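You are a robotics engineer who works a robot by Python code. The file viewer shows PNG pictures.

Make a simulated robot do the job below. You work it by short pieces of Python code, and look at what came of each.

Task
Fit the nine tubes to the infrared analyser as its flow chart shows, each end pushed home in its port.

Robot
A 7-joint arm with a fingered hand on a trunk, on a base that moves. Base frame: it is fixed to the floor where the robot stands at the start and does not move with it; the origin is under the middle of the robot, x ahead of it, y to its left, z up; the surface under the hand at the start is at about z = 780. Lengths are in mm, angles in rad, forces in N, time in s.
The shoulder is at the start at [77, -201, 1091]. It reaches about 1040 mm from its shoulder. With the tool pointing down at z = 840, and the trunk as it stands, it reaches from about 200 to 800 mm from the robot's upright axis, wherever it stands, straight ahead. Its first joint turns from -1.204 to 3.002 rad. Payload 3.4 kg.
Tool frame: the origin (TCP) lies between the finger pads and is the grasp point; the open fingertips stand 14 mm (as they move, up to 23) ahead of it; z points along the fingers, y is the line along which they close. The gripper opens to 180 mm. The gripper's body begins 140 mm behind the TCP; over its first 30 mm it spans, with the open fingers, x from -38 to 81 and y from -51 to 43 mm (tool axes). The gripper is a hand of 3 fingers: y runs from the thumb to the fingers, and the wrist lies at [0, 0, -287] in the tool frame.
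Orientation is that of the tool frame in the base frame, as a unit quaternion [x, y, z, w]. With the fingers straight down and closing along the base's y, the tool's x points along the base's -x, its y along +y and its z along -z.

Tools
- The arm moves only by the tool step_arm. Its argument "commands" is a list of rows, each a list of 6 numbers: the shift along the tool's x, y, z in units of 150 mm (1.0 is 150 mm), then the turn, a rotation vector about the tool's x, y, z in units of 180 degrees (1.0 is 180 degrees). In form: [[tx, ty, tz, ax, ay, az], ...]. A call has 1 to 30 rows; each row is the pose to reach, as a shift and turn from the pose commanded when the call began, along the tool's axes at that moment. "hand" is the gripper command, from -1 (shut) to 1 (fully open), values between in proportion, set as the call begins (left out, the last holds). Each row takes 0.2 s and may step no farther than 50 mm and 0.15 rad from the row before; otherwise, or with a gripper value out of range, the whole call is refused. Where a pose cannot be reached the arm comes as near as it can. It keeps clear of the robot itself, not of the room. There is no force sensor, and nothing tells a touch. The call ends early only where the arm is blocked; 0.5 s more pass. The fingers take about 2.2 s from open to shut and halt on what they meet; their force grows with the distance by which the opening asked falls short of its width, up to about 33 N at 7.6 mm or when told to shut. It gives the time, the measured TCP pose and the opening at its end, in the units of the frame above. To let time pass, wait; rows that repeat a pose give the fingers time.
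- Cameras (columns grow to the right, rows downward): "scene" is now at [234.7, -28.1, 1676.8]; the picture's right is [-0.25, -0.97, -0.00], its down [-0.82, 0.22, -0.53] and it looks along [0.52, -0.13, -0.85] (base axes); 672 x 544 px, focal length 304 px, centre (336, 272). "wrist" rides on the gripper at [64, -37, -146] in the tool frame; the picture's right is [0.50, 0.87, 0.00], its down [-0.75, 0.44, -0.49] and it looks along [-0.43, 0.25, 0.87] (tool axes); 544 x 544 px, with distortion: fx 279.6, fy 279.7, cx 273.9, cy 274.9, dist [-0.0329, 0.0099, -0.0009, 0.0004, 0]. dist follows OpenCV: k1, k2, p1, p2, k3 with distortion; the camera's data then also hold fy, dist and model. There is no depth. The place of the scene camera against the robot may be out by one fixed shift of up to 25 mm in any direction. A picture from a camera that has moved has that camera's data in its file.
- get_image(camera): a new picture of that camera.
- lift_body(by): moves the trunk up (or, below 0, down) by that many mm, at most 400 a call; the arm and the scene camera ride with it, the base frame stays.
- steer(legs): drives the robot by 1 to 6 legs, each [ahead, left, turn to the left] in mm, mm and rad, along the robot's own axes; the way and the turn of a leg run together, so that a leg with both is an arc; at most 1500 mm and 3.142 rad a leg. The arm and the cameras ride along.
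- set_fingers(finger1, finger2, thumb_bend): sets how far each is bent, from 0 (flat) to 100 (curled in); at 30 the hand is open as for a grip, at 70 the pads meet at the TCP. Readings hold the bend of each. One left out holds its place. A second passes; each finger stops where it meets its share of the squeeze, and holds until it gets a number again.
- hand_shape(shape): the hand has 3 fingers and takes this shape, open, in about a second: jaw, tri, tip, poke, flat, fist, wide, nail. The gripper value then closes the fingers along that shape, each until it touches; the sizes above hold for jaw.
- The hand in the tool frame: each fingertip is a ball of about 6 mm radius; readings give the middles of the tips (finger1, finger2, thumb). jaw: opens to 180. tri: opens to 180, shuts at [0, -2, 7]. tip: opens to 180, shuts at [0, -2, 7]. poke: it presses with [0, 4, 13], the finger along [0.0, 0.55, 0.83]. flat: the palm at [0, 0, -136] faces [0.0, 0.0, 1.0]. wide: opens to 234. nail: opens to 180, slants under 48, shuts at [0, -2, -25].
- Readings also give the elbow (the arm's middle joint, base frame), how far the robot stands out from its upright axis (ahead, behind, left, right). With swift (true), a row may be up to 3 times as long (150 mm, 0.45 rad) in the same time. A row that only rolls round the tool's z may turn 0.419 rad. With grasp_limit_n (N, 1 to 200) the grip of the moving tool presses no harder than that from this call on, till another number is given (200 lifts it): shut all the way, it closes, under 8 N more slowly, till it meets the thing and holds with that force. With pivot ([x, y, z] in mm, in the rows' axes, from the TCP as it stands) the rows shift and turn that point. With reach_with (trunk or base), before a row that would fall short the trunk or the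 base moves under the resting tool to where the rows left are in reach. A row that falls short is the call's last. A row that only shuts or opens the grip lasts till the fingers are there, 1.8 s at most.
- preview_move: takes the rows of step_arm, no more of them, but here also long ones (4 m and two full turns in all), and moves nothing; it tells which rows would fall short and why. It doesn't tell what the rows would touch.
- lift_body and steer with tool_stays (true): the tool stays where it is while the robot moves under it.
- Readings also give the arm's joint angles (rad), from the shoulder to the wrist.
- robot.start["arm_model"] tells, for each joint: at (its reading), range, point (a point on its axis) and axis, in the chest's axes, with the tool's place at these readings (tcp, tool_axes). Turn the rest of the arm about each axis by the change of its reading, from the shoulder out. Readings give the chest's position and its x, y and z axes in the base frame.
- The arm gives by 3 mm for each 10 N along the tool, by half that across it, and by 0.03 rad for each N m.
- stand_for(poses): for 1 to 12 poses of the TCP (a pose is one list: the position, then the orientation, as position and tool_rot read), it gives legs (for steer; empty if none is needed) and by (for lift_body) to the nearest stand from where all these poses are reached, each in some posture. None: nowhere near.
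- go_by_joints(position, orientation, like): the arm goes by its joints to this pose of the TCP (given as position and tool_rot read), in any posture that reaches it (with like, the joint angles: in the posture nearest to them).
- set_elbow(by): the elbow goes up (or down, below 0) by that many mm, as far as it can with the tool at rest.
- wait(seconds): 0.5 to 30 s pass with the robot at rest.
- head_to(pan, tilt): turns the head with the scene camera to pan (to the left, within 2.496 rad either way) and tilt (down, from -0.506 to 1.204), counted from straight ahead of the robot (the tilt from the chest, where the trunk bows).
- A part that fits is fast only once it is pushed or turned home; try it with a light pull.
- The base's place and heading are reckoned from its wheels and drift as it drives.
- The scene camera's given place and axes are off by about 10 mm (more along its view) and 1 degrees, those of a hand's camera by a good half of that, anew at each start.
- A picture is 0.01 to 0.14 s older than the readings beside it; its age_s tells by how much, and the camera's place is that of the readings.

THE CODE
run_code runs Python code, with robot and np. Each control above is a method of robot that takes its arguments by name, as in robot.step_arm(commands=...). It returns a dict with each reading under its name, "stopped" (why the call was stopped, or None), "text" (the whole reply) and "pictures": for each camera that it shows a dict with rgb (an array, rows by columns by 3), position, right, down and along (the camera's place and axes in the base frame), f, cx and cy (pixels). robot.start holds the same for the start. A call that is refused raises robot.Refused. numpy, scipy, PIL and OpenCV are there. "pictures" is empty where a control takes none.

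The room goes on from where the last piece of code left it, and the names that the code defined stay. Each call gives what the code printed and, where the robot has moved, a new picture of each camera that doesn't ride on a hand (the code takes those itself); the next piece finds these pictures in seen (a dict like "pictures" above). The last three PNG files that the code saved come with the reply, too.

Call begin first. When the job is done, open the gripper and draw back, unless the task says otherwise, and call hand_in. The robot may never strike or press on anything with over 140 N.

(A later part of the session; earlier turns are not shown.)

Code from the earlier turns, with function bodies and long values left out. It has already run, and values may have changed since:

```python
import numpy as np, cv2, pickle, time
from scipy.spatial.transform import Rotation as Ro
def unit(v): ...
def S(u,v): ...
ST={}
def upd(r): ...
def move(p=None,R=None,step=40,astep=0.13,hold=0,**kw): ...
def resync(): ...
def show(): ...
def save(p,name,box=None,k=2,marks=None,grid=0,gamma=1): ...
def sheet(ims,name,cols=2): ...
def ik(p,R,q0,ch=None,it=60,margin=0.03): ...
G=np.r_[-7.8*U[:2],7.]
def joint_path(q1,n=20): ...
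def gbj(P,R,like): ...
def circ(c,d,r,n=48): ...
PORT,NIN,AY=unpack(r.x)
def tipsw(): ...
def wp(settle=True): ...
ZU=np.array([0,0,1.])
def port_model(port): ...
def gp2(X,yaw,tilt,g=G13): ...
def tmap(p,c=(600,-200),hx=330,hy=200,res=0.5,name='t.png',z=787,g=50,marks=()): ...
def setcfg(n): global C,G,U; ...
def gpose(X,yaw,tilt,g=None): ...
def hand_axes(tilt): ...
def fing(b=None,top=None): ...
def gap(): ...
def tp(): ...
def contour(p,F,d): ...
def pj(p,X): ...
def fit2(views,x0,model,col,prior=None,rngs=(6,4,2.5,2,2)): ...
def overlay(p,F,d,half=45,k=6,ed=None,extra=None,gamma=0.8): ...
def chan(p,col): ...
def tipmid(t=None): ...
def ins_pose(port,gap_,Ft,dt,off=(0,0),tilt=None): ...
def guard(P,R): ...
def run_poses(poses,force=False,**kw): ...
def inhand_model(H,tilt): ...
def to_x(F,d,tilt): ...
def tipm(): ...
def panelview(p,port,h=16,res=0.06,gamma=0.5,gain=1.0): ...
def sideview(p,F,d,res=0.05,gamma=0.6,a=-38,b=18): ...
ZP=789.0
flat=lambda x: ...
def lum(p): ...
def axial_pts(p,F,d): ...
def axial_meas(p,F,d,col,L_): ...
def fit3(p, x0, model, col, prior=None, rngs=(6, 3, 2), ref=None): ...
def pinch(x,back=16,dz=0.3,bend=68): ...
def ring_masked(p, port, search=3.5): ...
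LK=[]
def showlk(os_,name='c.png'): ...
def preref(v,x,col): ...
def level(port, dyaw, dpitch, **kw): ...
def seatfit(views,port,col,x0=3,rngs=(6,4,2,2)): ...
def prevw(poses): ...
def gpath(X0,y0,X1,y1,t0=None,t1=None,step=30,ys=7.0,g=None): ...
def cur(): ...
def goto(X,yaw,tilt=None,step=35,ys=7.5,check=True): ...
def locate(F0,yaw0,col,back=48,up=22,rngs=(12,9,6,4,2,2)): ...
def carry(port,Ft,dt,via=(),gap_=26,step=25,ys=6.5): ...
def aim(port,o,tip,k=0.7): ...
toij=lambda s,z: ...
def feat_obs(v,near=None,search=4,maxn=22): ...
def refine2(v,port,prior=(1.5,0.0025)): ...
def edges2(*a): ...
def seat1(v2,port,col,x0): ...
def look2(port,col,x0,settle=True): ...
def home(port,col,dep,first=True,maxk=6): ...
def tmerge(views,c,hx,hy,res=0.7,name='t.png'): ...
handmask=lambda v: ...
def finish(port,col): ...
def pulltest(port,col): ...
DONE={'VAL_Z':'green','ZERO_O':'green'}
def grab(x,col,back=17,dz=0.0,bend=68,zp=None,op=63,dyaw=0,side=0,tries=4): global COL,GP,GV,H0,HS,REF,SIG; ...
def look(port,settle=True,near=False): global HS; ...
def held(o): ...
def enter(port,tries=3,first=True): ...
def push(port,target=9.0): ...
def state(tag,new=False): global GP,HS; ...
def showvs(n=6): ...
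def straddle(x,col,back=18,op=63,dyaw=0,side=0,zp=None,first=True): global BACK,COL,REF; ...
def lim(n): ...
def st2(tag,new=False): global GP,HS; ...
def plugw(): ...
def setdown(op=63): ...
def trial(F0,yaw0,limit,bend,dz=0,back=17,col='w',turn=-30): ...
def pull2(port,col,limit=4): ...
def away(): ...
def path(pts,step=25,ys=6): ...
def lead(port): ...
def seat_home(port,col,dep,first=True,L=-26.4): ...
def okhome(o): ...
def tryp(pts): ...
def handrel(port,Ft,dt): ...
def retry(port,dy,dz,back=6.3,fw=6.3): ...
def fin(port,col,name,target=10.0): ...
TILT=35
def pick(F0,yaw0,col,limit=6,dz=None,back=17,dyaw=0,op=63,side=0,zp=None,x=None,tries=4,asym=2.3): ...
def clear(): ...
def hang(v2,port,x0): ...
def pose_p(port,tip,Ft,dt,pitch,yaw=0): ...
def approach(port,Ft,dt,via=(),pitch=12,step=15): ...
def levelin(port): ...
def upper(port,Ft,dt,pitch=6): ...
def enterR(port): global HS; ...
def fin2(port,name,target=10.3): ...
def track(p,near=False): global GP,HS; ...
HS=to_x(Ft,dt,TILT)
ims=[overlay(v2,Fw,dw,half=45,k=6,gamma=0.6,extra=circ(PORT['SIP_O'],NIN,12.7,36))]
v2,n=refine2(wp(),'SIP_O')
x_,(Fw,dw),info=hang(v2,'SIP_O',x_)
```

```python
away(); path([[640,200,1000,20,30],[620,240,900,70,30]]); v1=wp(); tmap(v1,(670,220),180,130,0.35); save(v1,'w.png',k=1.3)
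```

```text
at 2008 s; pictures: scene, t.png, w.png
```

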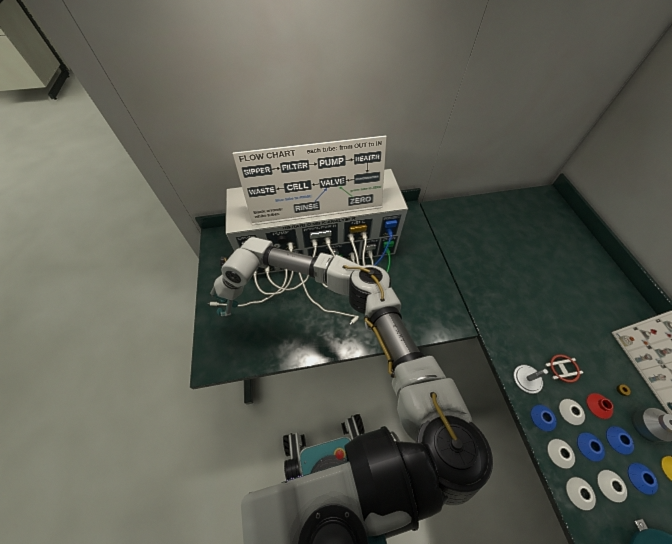

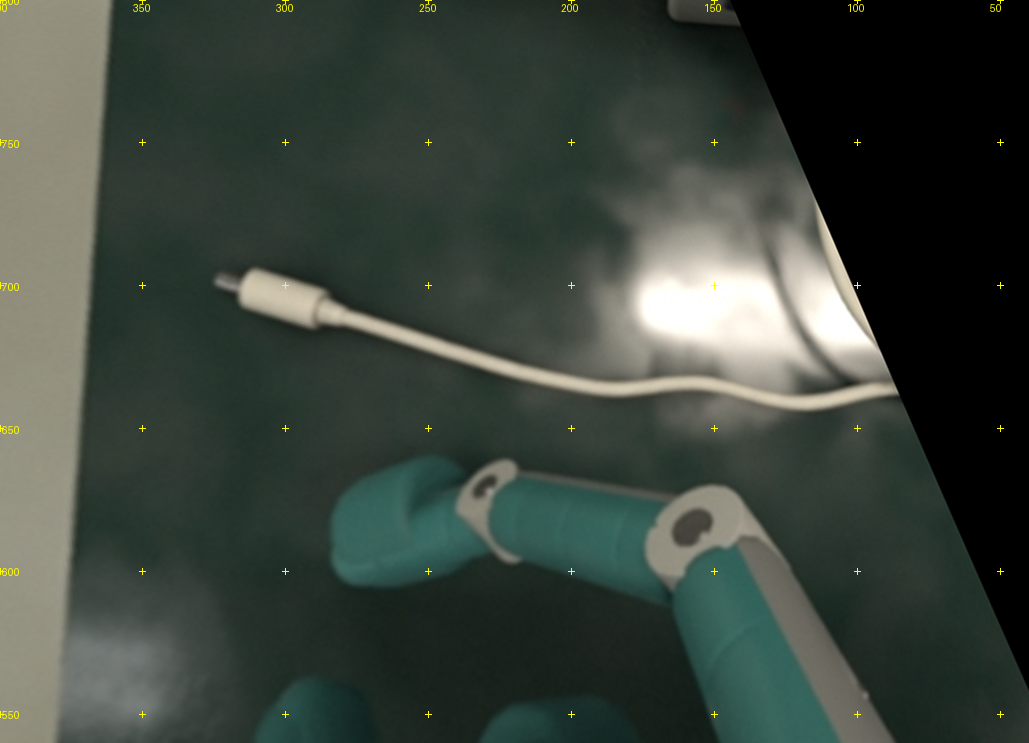

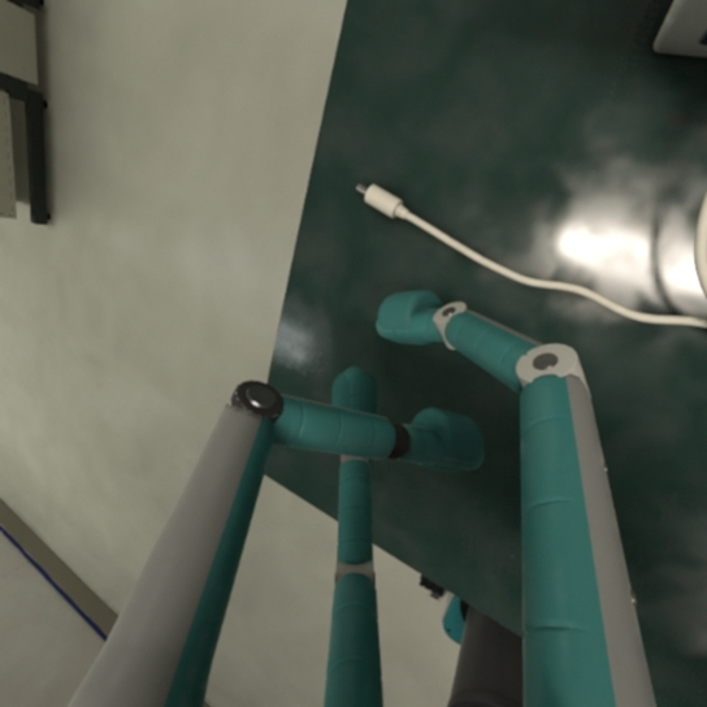

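```python
def pick(F0,yaw0,col,limit=6,dz=None,back=17,dyaw=0,op=63,side=0,zp=None,x=None,tries=5,asym=2.3,zmin=-0.8):
    if ST['r']['bend'][2]<95: fing(op,100)
    for t in range(tries):
        if x is None:
            x,v,info=locate(F0[:2],yaw0,col); assert info['n']>=40 and info['med']<0.4,'not located'
        X,yaw,xf=straddle(x,col,back=back,op=op,dyaw=dyaw,side=side,zp=zp)
        tz=tipsw()[:2,2].mean()-((zp or ZP)-ZP); dz_=0.8-np.clip(tz-787.4,0,2.5) if dz is None else dz
        move(*gpose(X+[0,0,dz_],yaw,TILT),grasp_limit_n=limit)
        fing(70); r=st2('shut',True); b=ST['r']['bend']; tt=(np.array(ST['r']['fingertips'])-G)@hand_axes(TILT)
        if max(b[:2])<69.5 and gap()<24.6 and abs(tt[0,1]+tt[1,1])/2<asym and abs(HS[3]+np.radians(dyaw))<np.radians(6) and HS[2]>zmin: return r
        print('poor grip',b); F0=np.r_[xf[:2],789]; yaw0=np.degrees(xf[2]); x=None; fing(op); move(ST['cp']+ZU*20,step=15)
    raise Exception('no grip')
VS=[]
Ft,dt=pick([700,314],73,'w',back=19.5,asym=1.8,zmin=-0.4)
move(ST['cp']+ZU*12+[-3,-4,0],step=5); Ft,dt=st2('up')
assert VS[-1][3]['n']>20 and HS[2]>-2
assert path([[640,272,815,72,40],[590,215,880,52,52],[650,160,960,16,62]],step=20,ys=6); Ft,dt=st2('mid'); showvs(3); save(wp(False),'w.png',k=1.3)
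```

```text
loc [699.6 309.5] 72.9 47 0.13 [[28, 9, 4, 6]]
!! stopped: None err 9.4 0.007
t: 2015.6
position: [695.4, 292.8, 811.1]
tool_rot: [0.943, -0.144, 0.047, -0.297]
grip_width: 50.3
shape: fingers
bend: [63.0, 63.0, 100.0]
fingertips: [[17.7, 10.9, 7.4], [-18.9, 11.4, 7.8], [-0.2, 53.2, -38.1]]
joint angles: [1.253, -0.34, -2.576, 0.202, -0.106, 0.738, -1.162]
elbow: [355.3, -57.0, 1153.4]
out of reach, approached as far as the arm can: row 2 (row 2: joint 3 at its end (1 is at the shoulder); short by 8.0 mm and 0.0 rad)
joints allow a turn about the tool's z of: [4.189, -1.745]
trunk travel left (down, up): [-401.0, 142.0]
robot x, y, heading: [-0.6, 1.3, -0.001]
stands ou
!! stopped: None err 8.2 0.007
t: 2017.5
position: [694.3, 292.0, 807.7]
tool_rot: [0.943, -0.144, 0.047, -0.297]
grip_width: 50.8
shape: fingers
bend: [65.0, 65.0, 100.0]
fingertips: [[16.2, 8.5, 7.7], [-14.7, 9.0, 7.5], [-0.2, 53.2, -38.1]]
joint angles: [1.251, -0.339, -2.573, 0.204, -0.11, 0.735, -1.164]
elbow: [352.9, -57.3, 1149.8]
joints allow a turn about the tool's z of: [4.189, -1.745]
trunk travel left (down, up): [-401.0, 142.0]
robot x, y, heading: [-0.6, 1.3, -0.001]
stands out: [758.0, 256.0, 304.0, 277.0]
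chest position: [8.9, -0.1, 1293.8]
chest axes: [[0.9998, 0.0, -0.0184], [0.0, 1.0, 0.0008], [0.0184, -0
 pre: z 796.7 lat 0.4 back 21.7 n 43 0.18
!! stopped: None err 10.3 0.01
t: 2018.7
position: [692.8, 293.3, 807.3]
tool_rot: [0.943, -0.145, 0.048, -0.296]
grip_width: 50.8
shape: fingers
bend: [65.0, 65.0, 100.0]
fingertips: [[16.2, 8.5, 7.7], [-14.7, 9.0, 7.5], [-0.2, 53.2, -38.1]]
joint angles: [1.234, -0.346, -2.576, 0.175, -0.108, 0.744, -1.169]
elbow: [351.3, -53.7, 1147.1]
joints allow a turn about the tool's z of: [4.189, -1.745]
trunk travel left (down, up): [-401.0, 142.0]
robot x, y, heading: [-0.6, 1.3, -0.001]
stands out: [757.0, 256.0, 305.0, 277.0]
chest position: [8.7, -0.0, 1294.3]
chest axes: [[0.9998, 0.0, -0.0181], [0.0, 1.0, 0.0007], [0.0181, -
shut   h [21.6 -0.4 -0.2] [ 1.1 11.1] 7 0.47 open 10.6 f1 [ 4.1 -4.3  2.5] f2 [4.1 6.3 1.8] plugz 800.3
poor grip [70.0, 70.0, 100.0]
!! stopped: None err 9.8 0.006
t: 2023.4
position: [693.2, 291.1, 826.7]
tool_rot: [0.943, -0.144, 0.046, -0.297]
grip_width: 49.9
shape: fingers
bend: [63.0, 63.0, 100.0]
fingertips: [[19.4, 11.1, 6.9], [-18.7, 10.8, 6.8], [-0.2, 53.2, -38.1]]
joint angles: [1.304, -0.264, -2.241, 0.342, -0.508, 0.707, -1.049]
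elbow: [369.1, -75.8, 1178.0]
joints allow a turn about the tool's z of: [4.014, -1.92]
trunk travel left (down, up): [-401.0, 142.0]
robot x, y, heading: [-0.6, 1.3, -0.001]
stands out: [756.0, 256.0, 303.0, 274.0]
chest position: [9.2, -0.3, 1293.0]
chest axes: [[0.9998, 0.0, -0.0186], [0.0, 1.0, 0.001], [0.0186, -
!! stopped: None err 8.8 0.007
t: 2025.0
position: [684.1, 266.4, 829.2]
tool_rot: [0.943, -0.145, 0.048, -0.297]
grip_width: 49.9
shape: fingers
bend: [63.0, 63.0, 100.0]
fingertips: [[19.4, 11.1, 6.9], [-18.7, 10.8, 6.8], [-0.2, 53.2, -38.1]]
joint angles: [1.384, -0.136, -2.225, 0.602, -0.576, 0.6, -0.972]
elbow: [389.7, -124.1, 1198.5]
joints allow a turn about the tool's z of: [4.189, -2.094]
trunk travel left (down, up): [-401.0, 142.0]
robot x, y, heading: [-0.6, 1.3, -0.001]
stands out: [748.0, 256.0, 277.0, 269.0]
chest position: [9.4, -0.6, 1293.0]
chest axes: [[0.9998, 0.0, -0.0187], [0.0, 1.0, 0.0013], [0.0187, 
Traceback (most recent call last):
  File "code185", line 14, in <module>
    Ft,dt=pick([700,314],73,'w',back=19.5,asym=1.8,zmin=-0.4)
          ~~~~^^^^^^^^^^^^^^^^^^^^^^^^^^^^^^^^^^^^^^^^^^^^^^^
  File "code185", line 5, in pick
    x,v,info=locate(F0[:2],yaw0,col); assert info['n']>=40 and info['med']<0.4,'not located'
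             ~~~~~~^^^^^^^^^^^^^^^^^
Exception: move
at 2025 s; pictures: scene
```

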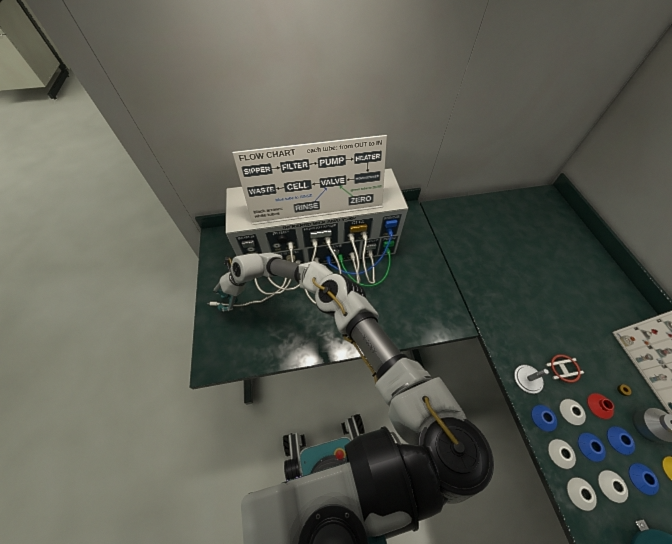

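```python
resync(); X0,y0,t0=cur(); print(X0,y0,t0)
assert path([[640,230,880,70,35]],step=25); print((ST['p']-ST['cp']).round(1))
r=upd(robot.lift_body(by=-90,tool_stays=True)); print(r['stopped'],r['chest position'],(ST['p']-ST['cp']).round(1)); resync()
print(tryp([[685,265,830,73,35],[695,293,789,73,35]])[:100]); show()
print(tryp([[650,160,960,16,62],list(PORT['SIP_O']-NIN*20)+[-4,30]])[:100])
```

```text
[683.622 264.749 819.451] 72.43741126406377 35.00303479750309
[ 0.8 -1.2 -0.6]
None [23.7, -1.9, 1206.4] [ 0.2 -1.3  2.7]
every row is in reach
p [640.8 230.3 892.4] z [ 0.2    0.541 -0.817] w 49.9 bend [63.0, 63.0, 100.0] tips [[19.4, 11.1, 6.9], [-18.7, 10.8, 6.8], [-0.2, 53.2, -38.1]] q [1.873, 0.079, -2.274, 1.257, -0.723, 0.461, -0.536] elbow [418.8, -207.0, 1276.8] t 2028.3
every row is in reach
at 2028 s; pictures: scene
```

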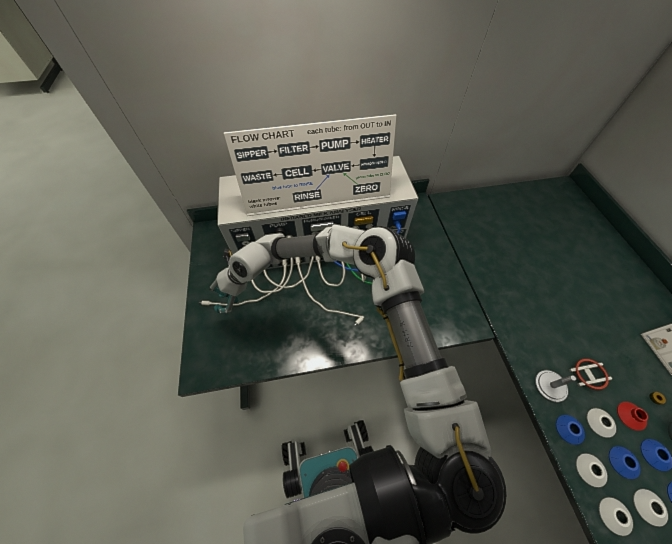

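```python
es=[];rs=[]
for dP in ([0,-15,0],[-15,0,0],[0,15,-10],[15,0,0]):
    move(ST['cp']+dP,step=15); es.append(ST['p']-ST['cp']); rs.append(Ro.from_matrix(ST['cR'].T@ST['R']).as_rotvec())
print(np.round(es,1),np.round(np.mean(rs,0),4)); ST['cp']=ST['cp']+np.mean(es,0); ST['cR']=ST['cR']@Ro.from_rotvec(np.mean(rs,0)).as_matrix()
VS=[]
Ft,dt=pick([700,310],73,'w',back=19.5,asym=1.8,zmin=-0.4)
move(ST['cp']+ZU*12+[-3,-4,0],step=5); Ft,dt=st2('up')
assert VS[-1][3]['n']>20 and HS[2]>-2
assert path([[640,272,815,72,40],[590,215,880,52,52],[650,160,960,16,62]],step=20,ys=6); Ft,dt=st2('mid'); showvs(3); save(wp(False),'w.png',k=1.3)
```

```text
[[-0.1  1.4 -1.6]
 [ 1.3 -0.4 -2.3]
 [-0.2  0.  -2.1]
 [-0.4  1.2 -1.4]] [-0.002 -0.001 -0.001]
loc [699.7 310.6] 72.4 51 0.11 [[28, 9, 4, 10]]
 pre: z 787.7 lat -0.2 back 21.7 n 46 0.19
shut   h [20.5 -0.3 -0.9] [-0.4 -0.8] 38 0.13 open 21.7 f1 [  1.4 -10.8   0.4] f2 [ 1.9 10.8 -1.2] plugz 788.1
poor grip [67.0, 67.0, 100.0]
loc [699.2 310.2] 71.6 51 0.12 [[28, 9, 4, 10]]
 pre: z 789.2 lat -0.2 back 22.3 n 48 0.14
shut   h [22.  -0.4 -0.6] [-0.4  0.3] 44 0.13 open 26.3 f1 [  0.1 -12.5  -1.2] f2 [-0.  13.8 -1.5] plugz 787.7
poor grip [66.0, 66.0, 100.0]
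loc [700.4 310.7] 71.1 51 0.11 [[28, 9, 4, 10]]
 pre: z 788.5 lat 0.3 back 21.9 n 46 0.17
shut   h [19.4 -0.3 -0.2] [-4.2 -0.2] 37 0.12 open 21.9 f1 [  2.  -15.9  -1. ] f2 [3.  5.9 0.5] plugz 788.6
poor grip [65.0, 69.0, 100.0]
loc [703.6 310.9] 69.9 51 0.1 [[28, 9, 4, 10]]
 pre: z 788.1 lat -0.9 back 20.7 n 47 0.15
shut   h [19.3 -0.1  0.2] [ 3.6 -0.6] 37 0.06 open 24.0 f1 [ 1.7 -8.7  0.2] f2 [ 1.4 15.2 -1.5] plugz 788.7
poor grip [69.0, 65.0, 100.0]
loc [699.4 311. ] 71.9 51 0.11 [[28, 9, 4, 10]]
 pre: z 788.6 lat 1.2 back 22.0 n 47 0.19
shut   h [20.5  0.1  0.7] [-0.4 -0.7] 41 0.11 open 27.3 f1 [  0.4 -13.2  -2.7] f2 [-0.4 14.  -1.1] plugz 786.9
poor grip [66.0, 66.0, 100.0]
Traceback (most recent call last):
  File "code187", line 6, in <module>
    Ft,dt=pick([700,310],73,'w',back=19.5,asym=1.8,zmin=-0.4)
          ~~~~^^^^^^^^^^^^^^^^^^^^^^^^^^^^^^^^^^^^^^^^^^^^^^^
  File "code185", line 12, in pick
    raise Exception('no grip')
Exception: no grip
at 2083 s; pictures: scene
```

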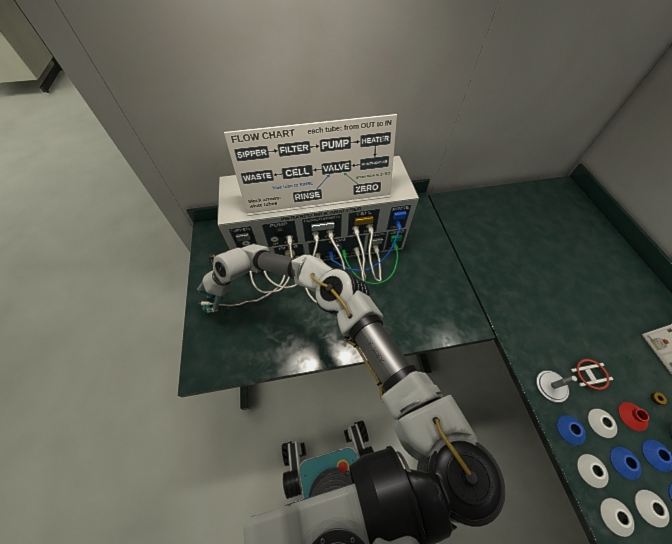

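```python
VS=[]
Ft,dt=pick([700,311],72,'w',back=18,asym=1.8,zmin=-1.2,dz=0.3)
move(ST['cp']+ZU*12+[-3,-4,0],step=5); Ft,dt=st2('up')
assert VS[-1][3]['n']>20 and HS[2]>-2
assert path([[640,272,815,72,40],[590,215,880,52,52],[650,160,960,16,62]],step=20,ys=6); Ft,dt=st2('mid'); showvs(3); save(wp(False),'w.png',k=1.3)
```

```text
loc [698.7 311.8] 71.6 51 0.1 [[28, 9, 4, 10]]
 pre: z 788.7 lat -0.6 back 19.2 n 49 0.19
shut   h [18.6 -0.7 -2.3] [0.2 0. ] 38 0.14 open 24.0 f1 [  2.2 -10.2   0.5] f2 [ 1.1 13.7 -1.2] plugz 786.9
poor grip [68.0, 66.0, 100.0]
loc [698.1 312.5] 71.9 51 0.1 [[28, 9, 4, 10]]
 pre: z 788.6 lat -0.5 back 19.3 n 45 0.2
shut   h [17.2 -0.3 -1.4] [ 0.1 -0.5] 37 0.15 open 22.4 f1 [  1.9 -11.6  -0.1] f2 [ 2.1 10.8 -0.1] plugz 788.1
poor grip [67.0, 67.0, 100.0]
loc [700. 311.] 71.7 51 0.1 [[28, 9, 4, 10]]
 pre: z 787.1 lat 1.6 back 19.5 n 49 0.23
shut   h [19.6 -0.6 -1.1] [-1.9  1.1] 37 0.09 open 23.6 f1 [  1.2 -15.7  -1.1] f2 [2.5 7.7 1.9] plugz 789.2
poor grip [65.0, 69.0, 100.0]
loc [703.1 311.9] 70.1 51 0.12 [[28, 9, 4, 10]]
 pre: z 788.8 lat -0.9 back 18.6 n 47 0.18
shut   h [18.  -0.4 -0.8] [-1.9 -0.1] 38 0.12 open 21.6 f1 [ 0.8 -9.8 -0.1] f2 [ 1.6 11.7 -1.3] plugz 787.8
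up     h [17.2 -0.3 -0.5] [-0.5  1.1] 38 0.09 open 23.8 f1 [  1.5 -11.3  -0.6] f2 [ 2.  12.5 -1.9] plugz 799.9
mid    h [17.7 -0.5 -0.9] [1.2 5.5] 30 0.29 open 22.9 f1 [  1.7 -10.4  -1. ] f2 [ 2.  12.5 -1.9] plugz 959.1
at 2129 s; pictures: scene, c.png, w.png
```

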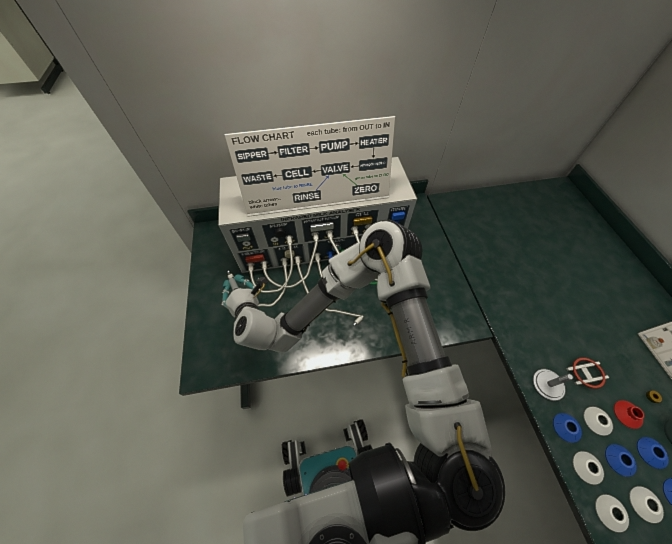

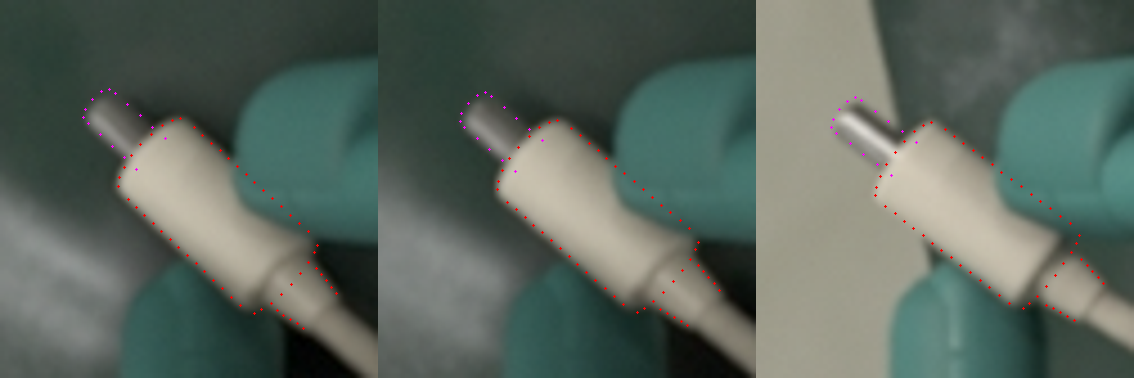

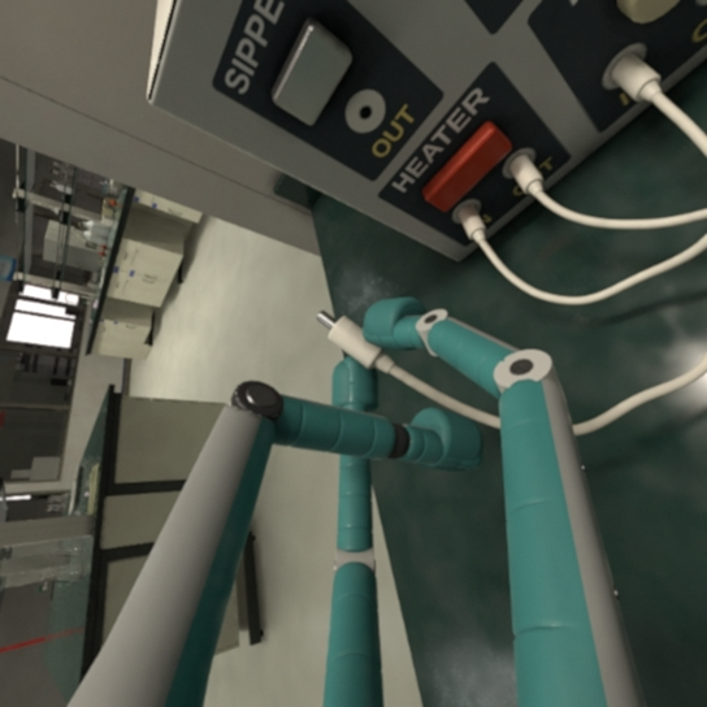

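```python
assert path([[705,118,955,0,55]],step=20,ys=6)
ok=upper('SIP_O',Ft,dt,pitch=2)
```

```text
h [18.  -0.8 -1. ] [ 2.2 15. ] 33 0.17 ax -0.0 | tip [-13.1   2.    5. ] [-1.2 11.6] n 21 give [0.2 0.4 0.2] open 22.9
  h [20.4 -0.4 -2.8] [ 1.6 25.4] 30 0.13 ax -0.1 | tip [-8.3  0.8  4.7] [-0.6 21.4] n 21 give [0.7 0.4 0.3] open 19.9
not held
False
at 2138 s; pictures: scene, c.png
```

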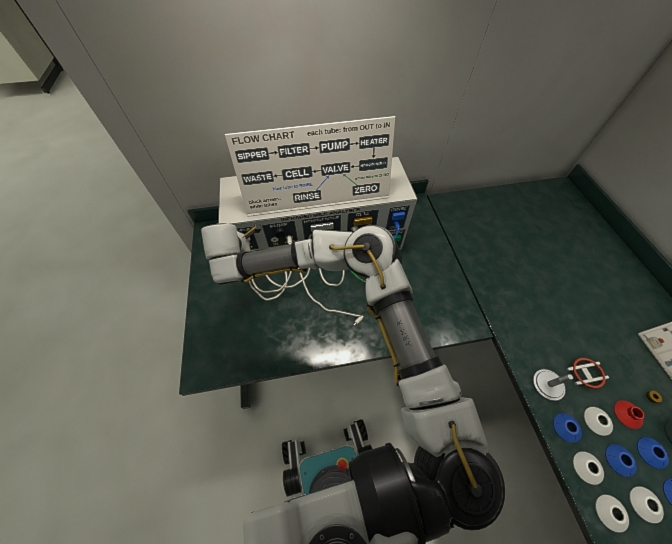

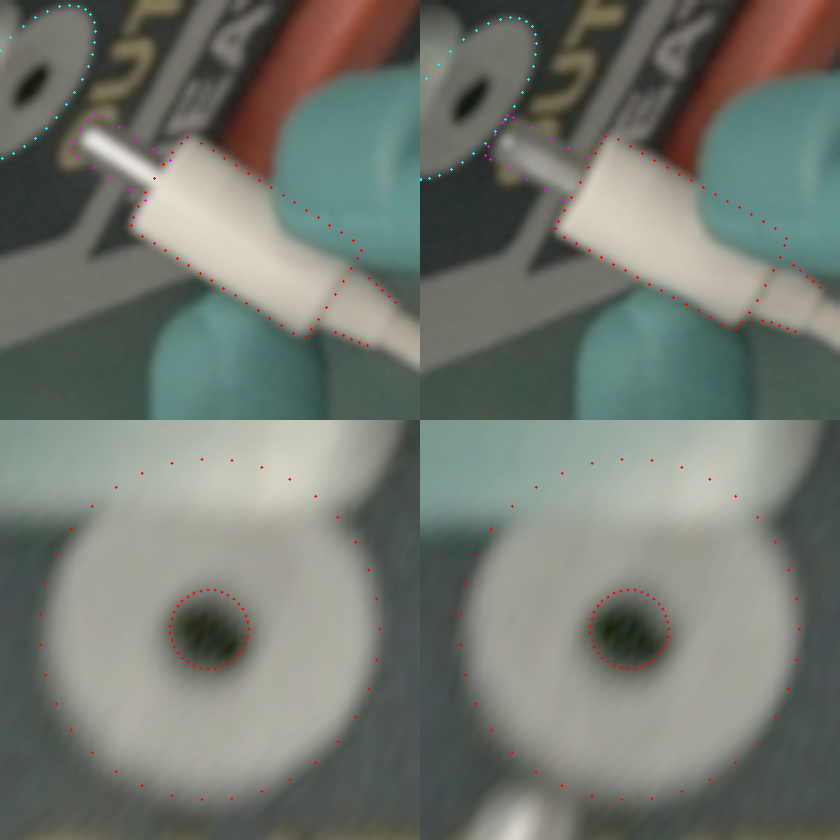

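```python
X0,y0,t0=cur(); print(X0,y0,t0)
assert path([[725,115,935,-2,45],[670,160,890,20,40],[610,205,835,50,25],[585,225,802,65,14]],step=18,ys=6); print(tp())
X0,y0,t0=cur(); move(*gpose([X0[0],X0[1],793],y0,t0),step=5); fing(63); move(ST['cp']+ZU*22,step=12)
path([[560,190,900,70,30]]); v1=wp(); tmap(v1,(610,220),170,130,0.35)
```

```text
[749.573 108.048 951.468] -5.42439015273839 31.481775218898377
(2145.0, [70.0, 69.0, 100.0], [[4.7, 6.3, 7.5], [-5.9, 7.3, 8.6], [-0.2, 53.2, -38.1]], 10.7)
at 2150 s; pictures: scene, t.png
```

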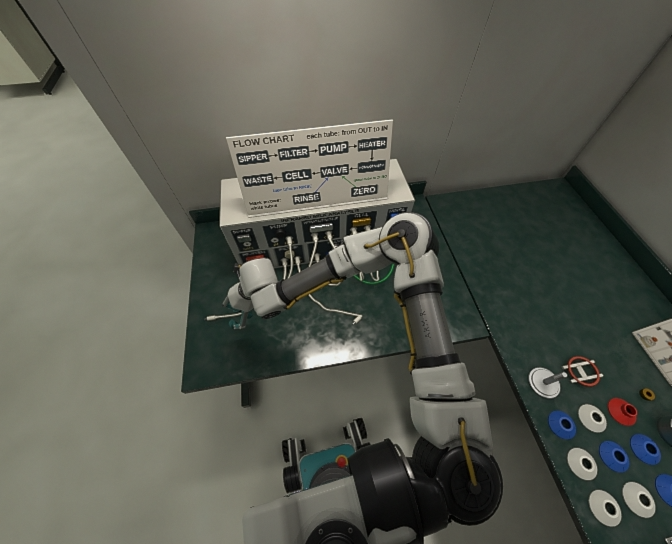

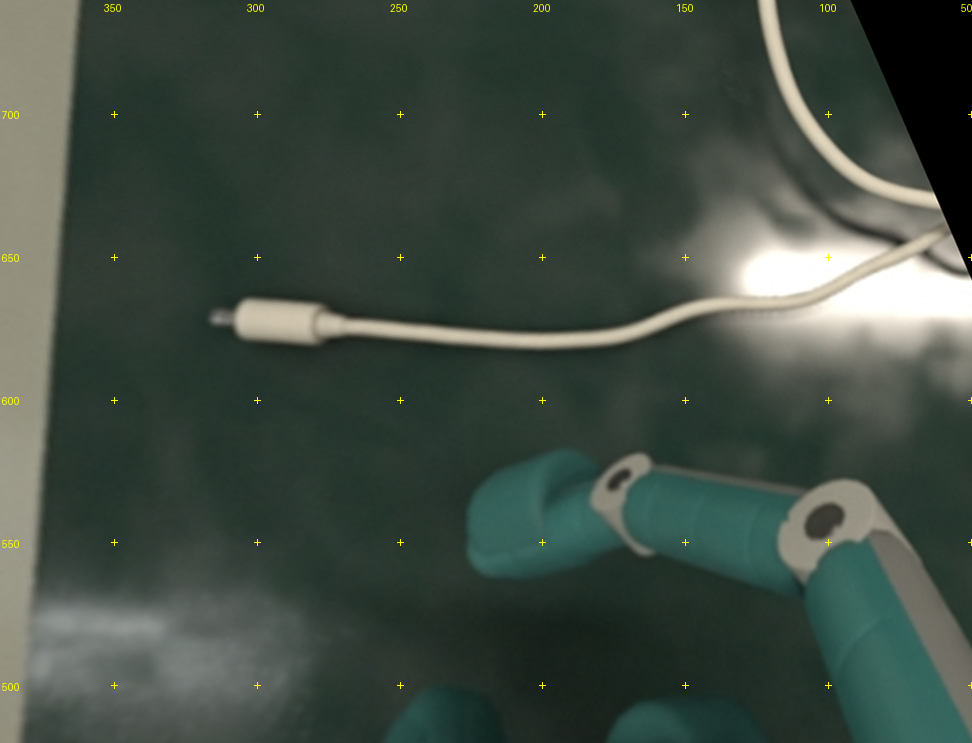

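```python
def trial2(F0,yaw0,limit,back=17):
    Ft,dt=pick(F0,yaw0,'w',back=back,asym=2.3,zmin=-2,dz=0.2,limit=limit)
    X0,y0,_=cur(); X1=X0+[0,-12,18]
    path([list(X1)+[y0,35]],step=6); st2('up')
    path([list(X1)+[y0,12]],ys=5); st2('pitch')
    for k in range(2):
        path([list(X1+[0,-6,0])+[y0,12],list(X1+[0,0,0])+[y0,12]],step=2); st2('wig%d'%k)
        if gap()<18: break
    path([list(X1)+[y0,35-min(20,np.degrees(HS[4]))]],ys=6); Fw,yw=plugw(); X2,y2,t2=cur(); move(*gpose([X0[0],X0[1],791],y2,t2),step=6); fing(63); move(ST['cp']+ZU*20,step=15)
VS=[]
for L_ in (6,11,18):
    print('limit',L_); trial2([629,305],87,L_)
```

```text
limit 6
PREVIEW would fall short: row 2, 3 (row 2: joint 7 at its end (1 is at the shoulder); short by 21.0 mm and 0.07 rad; another posture of the arm reaches the last pose; with reach_with the robot looks for a place from which the rows are in reach)
Traceback (most recent call last):
  File "code191", line 12, in <module>
    print('limit',L_); trial2([629,305],87,L_)
                       ~~~~~~^^^^^^^^^^^^^^^^^
  File "code191", line 2, in trial2
    Ft,dt=pick(F0,yaw0,'w',back=back,asym=2.3,zmin=-2,dz=0.2,limit=limit)
          ~~~~^^^^^^^^^^^^^^^^^^^^^^^^^^^^^^^^^^^^^^^^^^^^^^^^^^^^^^^^^^^
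  File "code185", line 5, in pick
    x,v,info=locate(F0[:2],yaw0,col); assert info['n']>=40 and info['med']<0.4,'not located'
             ~~~~~~^^^^^^^^^^^^^^^^^
Exception: move
at 2150 s; pictures: scene
```

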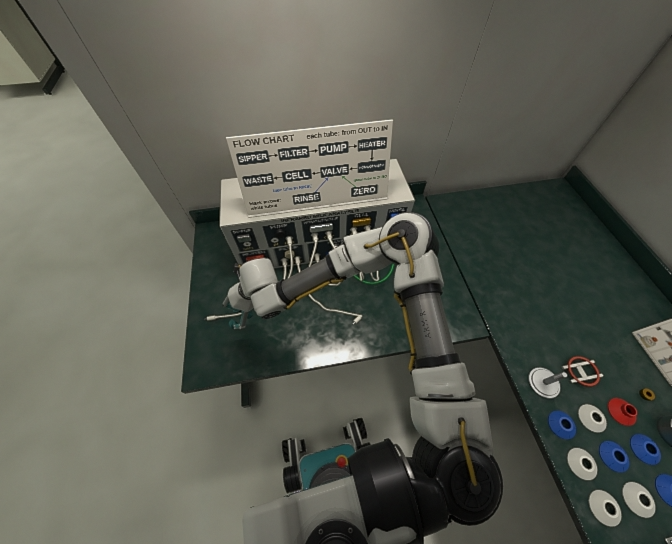

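```python
show()
assert path([[500,80,1080,40,30]],step=35); show()
P,R=gpose([500,80,1080],40,30)
q=ik(P,R,[1.6,0.5,-2.0,1.6,-1.2,0.8,-0.3]); print(q); print(joint_path(q,10).round())
```

```text
p [560.4 191.9 908.8] z [ 0.169  0.471 -0.866] w 49.9 bend [63.0, 63.0, 100.0] tips [[16.9, 10.3, 8.5], [-18.9, 10.5, 7.8], [-0.2, 53.2, -38.1]] q [1.908, 0.213, -2.124, 1.876, 1.417, -0.55, -2.604] elbow [405.7, -257.3, 1323.7] t 2149.9
p [ 503.4   81.  1089.7] z [ 0.382  0.317 -0.868] w 49.9 bend [63.0, 63.0, 100.0] tips [[16.9, 10.3, 8.5], [-18.9, 10.5, 7.8], [-0.2, 53.2, -38.1]] q [2.306, 0.476, -1.99, 2.313, 1.47, -0.885, -1.941] elbow [314.7, -352.6, 1445.1] t 2152.0
[ 2.276  0.461 -1.995  1.926 -1.393  0.883  0.733]
[[ 498.   84. 1091.  314. -352. 1445.  387.   -6. 1340.]
 [ 527.  156. 1164.  315. -351. 1444.  387.    0. 1361.]
 [ 519.  213. 1234.  316. -350. 1444.  383.    4. 1377.]
 [ 481.  253. 1283.  317. -350. 1443.  377.    6. 1387.]
 [ 429.  272. 1298.  317. -349. 1442.  370.    7. 1391.]
 [ 384.  271. 1277.  318. -349. 1441.  364.    6. 1388.]
 [ 362.  249. 1228.  319. -348. 1440.  363.    4. 1379.]
 [ 375.  208. 1168.  320. -347. 1440.  366.    1. 1367.]
 [ 424.  151. 1116.  321. -347. 1439.  376.   -4. 1353.]
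 [ 502.   82. 1090.  322. -346. 1438.  392.  -11. 1338.]]
at 2152 s; pictures: scene
```

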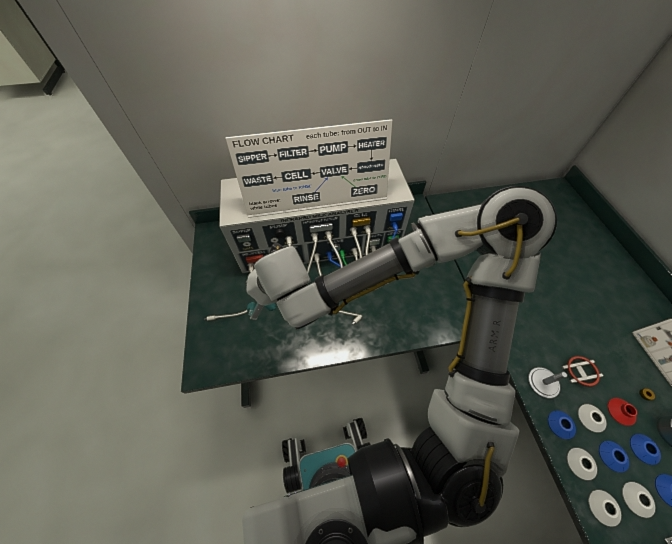

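```python
import inspect
print(P,R if np.ndim(R)==1 else np.round(R,3),np.round(q,3))
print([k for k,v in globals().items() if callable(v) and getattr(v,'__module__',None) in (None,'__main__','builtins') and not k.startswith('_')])
```

```text
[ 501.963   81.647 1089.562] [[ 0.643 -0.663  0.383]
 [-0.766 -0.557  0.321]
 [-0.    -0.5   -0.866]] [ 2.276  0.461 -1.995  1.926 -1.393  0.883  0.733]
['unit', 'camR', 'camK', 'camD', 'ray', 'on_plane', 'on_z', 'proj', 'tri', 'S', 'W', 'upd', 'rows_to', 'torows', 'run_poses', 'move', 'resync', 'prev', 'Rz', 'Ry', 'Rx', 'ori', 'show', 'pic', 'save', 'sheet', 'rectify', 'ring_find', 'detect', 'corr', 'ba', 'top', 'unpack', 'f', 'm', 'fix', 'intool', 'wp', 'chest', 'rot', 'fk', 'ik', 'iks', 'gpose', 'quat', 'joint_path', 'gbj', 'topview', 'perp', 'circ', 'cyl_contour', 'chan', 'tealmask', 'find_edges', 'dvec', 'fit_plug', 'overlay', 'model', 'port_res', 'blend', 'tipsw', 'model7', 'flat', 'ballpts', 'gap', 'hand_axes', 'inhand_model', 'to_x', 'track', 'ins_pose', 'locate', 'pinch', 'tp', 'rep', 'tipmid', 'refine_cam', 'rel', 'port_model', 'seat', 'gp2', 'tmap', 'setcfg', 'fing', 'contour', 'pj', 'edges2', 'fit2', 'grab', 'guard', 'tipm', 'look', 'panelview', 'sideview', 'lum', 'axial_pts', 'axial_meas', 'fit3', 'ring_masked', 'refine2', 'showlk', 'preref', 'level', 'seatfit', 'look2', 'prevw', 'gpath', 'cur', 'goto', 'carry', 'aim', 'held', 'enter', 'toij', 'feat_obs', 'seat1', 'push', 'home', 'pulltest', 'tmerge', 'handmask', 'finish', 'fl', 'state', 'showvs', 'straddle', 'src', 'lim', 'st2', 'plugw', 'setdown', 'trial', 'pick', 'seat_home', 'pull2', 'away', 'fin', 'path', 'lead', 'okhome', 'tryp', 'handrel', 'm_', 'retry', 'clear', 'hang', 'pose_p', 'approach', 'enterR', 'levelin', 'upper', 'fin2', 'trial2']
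at 2152 s; pictures: none, as the robot has not moved
```

```python
r=gbj(P,R,q)
print(S.get('joints') if isinstance(S,dict) else None)
show()
```

```text
None
p [ 502.9   81.6 1090.6] z [ 0.381  0.321 -0.867] w 49.9 bend [63.0, 63.0, 100.0] tips [[18.9, 10.8, 8.5], [-18.9, 10.5, 7.8], [-0.2, 53.2, -38.1]] q [2.25, 0.463, -1.95, 1.93, -1.419, 0.923, 0.759] elbow [328.6, -346.8, 1431.5] t 2158.1
at 2158 s; pictures: scene
```

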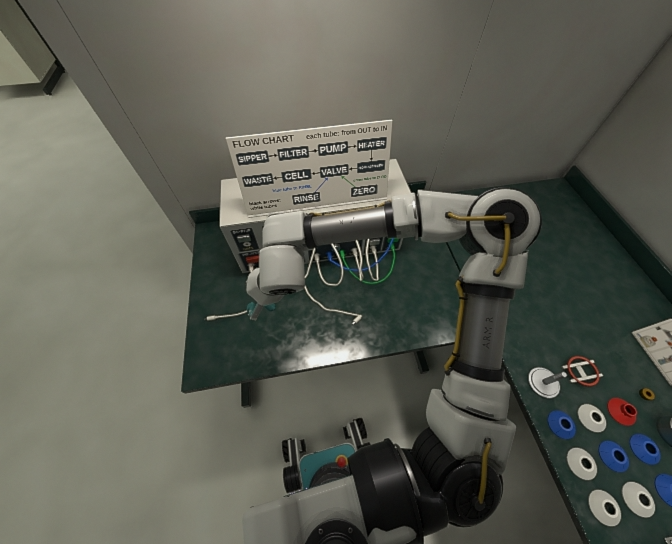

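```python
import linecache
keys=sorted([k for k in linecache.cache if k.startswith('code')],key=lambda k:int(k[4:]))
def gs2(n):
    out=None
    for k in keys:
        L=linecache.cache[k][2]
        for i,l in enumerate(L):
            if l.startswith('def %s('%n):
                j=i+1
                while j<len(L) and (L[j].startswith(' ') or L[j].strip()==''): j+=1
                out=''.join(L[i:j])
    return out
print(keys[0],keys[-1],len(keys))
for n in ['look','move','straddle','locate','push','home','level','look2','held','track','run_poses']:
    print(gs2(n))
```

```text
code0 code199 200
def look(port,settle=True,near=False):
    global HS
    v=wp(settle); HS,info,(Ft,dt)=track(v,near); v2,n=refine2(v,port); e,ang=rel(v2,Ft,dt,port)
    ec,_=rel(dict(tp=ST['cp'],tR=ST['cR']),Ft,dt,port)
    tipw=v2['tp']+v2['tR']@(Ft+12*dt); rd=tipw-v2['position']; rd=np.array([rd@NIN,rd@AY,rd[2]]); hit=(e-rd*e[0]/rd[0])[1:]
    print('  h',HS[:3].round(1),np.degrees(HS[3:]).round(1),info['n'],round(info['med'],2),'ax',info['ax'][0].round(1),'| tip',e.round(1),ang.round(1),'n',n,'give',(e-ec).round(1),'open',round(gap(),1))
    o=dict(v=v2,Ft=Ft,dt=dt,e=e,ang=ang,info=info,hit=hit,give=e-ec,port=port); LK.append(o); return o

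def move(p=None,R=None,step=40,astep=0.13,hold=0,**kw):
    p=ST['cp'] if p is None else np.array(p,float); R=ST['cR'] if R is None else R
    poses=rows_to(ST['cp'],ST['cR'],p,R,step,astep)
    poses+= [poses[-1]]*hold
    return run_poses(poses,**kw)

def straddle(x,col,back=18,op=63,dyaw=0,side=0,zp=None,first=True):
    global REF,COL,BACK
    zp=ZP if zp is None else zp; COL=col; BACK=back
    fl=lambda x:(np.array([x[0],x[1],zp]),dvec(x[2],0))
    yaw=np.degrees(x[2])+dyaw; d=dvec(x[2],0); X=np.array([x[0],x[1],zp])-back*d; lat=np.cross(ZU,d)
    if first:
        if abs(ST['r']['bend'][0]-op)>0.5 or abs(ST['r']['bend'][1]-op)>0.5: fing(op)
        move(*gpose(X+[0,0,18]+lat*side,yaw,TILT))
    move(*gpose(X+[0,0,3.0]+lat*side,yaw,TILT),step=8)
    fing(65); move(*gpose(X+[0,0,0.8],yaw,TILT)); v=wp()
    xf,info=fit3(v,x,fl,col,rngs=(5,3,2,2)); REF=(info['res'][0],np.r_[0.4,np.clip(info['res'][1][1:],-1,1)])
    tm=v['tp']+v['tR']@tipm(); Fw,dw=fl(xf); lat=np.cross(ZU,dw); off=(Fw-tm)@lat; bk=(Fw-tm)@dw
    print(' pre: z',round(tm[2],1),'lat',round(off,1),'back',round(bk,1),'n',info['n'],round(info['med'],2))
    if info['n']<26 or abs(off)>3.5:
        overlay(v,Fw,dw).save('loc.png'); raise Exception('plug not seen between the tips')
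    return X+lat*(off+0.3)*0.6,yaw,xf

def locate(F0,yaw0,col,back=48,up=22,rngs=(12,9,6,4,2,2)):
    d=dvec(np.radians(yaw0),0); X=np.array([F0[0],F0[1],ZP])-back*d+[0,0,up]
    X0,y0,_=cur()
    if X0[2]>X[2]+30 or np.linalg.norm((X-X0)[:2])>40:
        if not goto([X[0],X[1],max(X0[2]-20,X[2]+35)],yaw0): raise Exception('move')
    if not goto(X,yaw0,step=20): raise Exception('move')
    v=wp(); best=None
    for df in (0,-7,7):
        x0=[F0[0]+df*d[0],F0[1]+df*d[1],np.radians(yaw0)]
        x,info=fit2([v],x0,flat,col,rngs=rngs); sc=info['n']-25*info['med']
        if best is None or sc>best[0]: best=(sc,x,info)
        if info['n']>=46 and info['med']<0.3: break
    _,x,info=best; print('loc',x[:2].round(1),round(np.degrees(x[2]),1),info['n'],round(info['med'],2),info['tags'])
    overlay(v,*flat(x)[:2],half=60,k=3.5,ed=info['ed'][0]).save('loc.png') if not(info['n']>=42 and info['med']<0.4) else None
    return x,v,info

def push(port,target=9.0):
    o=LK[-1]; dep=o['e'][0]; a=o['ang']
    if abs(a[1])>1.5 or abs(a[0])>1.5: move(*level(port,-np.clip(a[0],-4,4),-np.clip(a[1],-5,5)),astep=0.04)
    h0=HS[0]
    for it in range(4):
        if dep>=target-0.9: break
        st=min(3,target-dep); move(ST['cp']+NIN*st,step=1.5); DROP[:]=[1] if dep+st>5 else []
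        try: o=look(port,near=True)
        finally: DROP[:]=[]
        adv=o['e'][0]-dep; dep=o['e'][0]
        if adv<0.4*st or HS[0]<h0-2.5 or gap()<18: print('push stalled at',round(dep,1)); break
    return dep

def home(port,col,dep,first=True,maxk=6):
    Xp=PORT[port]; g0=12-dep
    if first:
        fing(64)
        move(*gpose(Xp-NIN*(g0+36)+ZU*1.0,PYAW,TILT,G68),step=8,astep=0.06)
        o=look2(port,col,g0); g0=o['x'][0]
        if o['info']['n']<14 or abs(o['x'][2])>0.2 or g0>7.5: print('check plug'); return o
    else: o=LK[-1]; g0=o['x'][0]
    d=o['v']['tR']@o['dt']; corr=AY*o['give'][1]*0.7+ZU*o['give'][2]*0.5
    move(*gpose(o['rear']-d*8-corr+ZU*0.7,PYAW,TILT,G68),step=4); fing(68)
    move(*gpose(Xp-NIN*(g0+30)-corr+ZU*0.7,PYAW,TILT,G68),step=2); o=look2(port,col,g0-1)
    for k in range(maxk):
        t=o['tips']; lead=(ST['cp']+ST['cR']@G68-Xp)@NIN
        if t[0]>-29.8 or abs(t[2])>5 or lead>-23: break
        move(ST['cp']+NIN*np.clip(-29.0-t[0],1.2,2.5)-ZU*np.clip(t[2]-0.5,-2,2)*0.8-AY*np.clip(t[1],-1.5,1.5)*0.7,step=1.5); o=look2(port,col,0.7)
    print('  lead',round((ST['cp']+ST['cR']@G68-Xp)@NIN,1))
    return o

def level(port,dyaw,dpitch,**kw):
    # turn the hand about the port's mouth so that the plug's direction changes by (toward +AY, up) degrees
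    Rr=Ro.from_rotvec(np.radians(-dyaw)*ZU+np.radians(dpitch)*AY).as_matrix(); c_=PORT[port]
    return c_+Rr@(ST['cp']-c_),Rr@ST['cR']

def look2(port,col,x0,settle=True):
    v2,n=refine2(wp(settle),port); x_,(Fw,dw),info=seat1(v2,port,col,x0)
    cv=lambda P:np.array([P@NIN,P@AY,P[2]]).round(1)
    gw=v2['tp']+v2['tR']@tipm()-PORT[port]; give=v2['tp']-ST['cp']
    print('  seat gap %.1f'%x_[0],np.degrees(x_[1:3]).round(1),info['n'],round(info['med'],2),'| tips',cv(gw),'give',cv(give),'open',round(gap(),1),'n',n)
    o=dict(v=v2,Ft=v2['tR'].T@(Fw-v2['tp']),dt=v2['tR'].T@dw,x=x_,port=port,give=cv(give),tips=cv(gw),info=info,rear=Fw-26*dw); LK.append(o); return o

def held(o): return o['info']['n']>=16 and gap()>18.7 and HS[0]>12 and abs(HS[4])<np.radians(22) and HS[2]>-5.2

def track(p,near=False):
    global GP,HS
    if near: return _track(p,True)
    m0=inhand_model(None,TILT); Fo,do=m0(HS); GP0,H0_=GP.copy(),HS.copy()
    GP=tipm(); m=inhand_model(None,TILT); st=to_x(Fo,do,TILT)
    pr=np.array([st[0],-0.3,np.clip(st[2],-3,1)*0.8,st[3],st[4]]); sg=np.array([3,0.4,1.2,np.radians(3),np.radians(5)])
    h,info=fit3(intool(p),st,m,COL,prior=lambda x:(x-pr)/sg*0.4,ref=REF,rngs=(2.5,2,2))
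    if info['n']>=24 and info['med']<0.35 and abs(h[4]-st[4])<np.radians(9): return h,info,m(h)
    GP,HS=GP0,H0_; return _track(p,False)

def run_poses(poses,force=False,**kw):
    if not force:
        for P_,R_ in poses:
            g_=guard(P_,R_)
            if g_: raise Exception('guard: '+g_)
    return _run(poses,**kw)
at 2158 s; pictures: none, as the robot has not moved
```

```python
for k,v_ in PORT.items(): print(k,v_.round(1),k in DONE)
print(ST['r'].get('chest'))
v=wp(); 
from PIL import Image
Image.fromarray(v['rgb']).resize((1088,1088),Image.LANCZOS).save('w.png')
print(gs2('tmap')); print(gs2('wp')); print(gs2('showlk')); print(gs2('showvs'))
```

```text
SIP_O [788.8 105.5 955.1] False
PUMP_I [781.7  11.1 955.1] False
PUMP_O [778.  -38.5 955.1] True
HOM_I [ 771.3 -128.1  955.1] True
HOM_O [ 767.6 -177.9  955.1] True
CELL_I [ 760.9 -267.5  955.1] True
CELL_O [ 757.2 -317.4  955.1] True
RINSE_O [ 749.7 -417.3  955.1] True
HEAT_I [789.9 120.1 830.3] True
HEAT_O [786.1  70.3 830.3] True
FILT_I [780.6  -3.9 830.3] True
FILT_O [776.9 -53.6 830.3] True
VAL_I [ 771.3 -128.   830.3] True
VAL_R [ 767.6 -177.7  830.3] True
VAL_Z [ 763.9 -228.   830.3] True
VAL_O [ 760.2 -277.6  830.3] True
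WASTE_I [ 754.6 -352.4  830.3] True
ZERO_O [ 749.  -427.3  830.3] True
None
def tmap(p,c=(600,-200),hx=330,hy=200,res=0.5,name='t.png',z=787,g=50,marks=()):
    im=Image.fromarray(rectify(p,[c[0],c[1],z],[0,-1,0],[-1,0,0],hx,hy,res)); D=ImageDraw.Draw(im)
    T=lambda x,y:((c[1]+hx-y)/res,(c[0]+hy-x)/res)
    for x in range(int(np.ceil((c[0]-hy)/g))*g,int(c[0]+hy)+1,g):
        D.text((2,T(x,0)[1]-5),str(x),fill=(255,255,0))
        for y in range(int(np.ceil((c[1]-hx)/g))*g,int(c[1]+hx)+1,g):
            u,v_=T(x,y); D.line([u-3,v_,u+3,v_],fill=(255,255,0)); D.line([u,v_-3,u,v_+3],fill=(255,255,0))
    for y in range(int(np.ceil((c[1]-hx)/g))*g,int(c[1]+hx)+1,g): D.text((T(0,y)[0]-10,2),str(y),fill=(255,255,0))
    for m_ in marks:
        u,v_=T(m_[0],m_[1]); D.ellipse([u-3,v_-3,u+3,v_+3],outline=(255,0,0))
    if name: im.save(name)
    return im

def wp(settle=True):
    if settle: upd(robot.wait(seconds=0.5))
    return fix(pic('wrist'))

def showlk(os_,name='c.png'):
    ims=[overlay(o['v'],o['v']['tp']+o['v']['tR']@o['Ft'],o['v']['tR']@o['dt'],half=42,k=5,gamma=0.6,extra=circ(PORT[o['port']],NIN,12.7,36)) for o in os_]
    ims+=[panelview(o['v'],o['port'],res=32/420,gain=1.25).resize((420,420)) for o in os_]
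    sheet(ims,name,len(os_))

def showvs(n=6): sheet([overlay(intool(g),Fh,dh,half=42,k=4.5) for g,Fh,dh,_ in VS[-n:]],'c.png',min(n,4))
at 2159 s; pictures: scene, w.png
```

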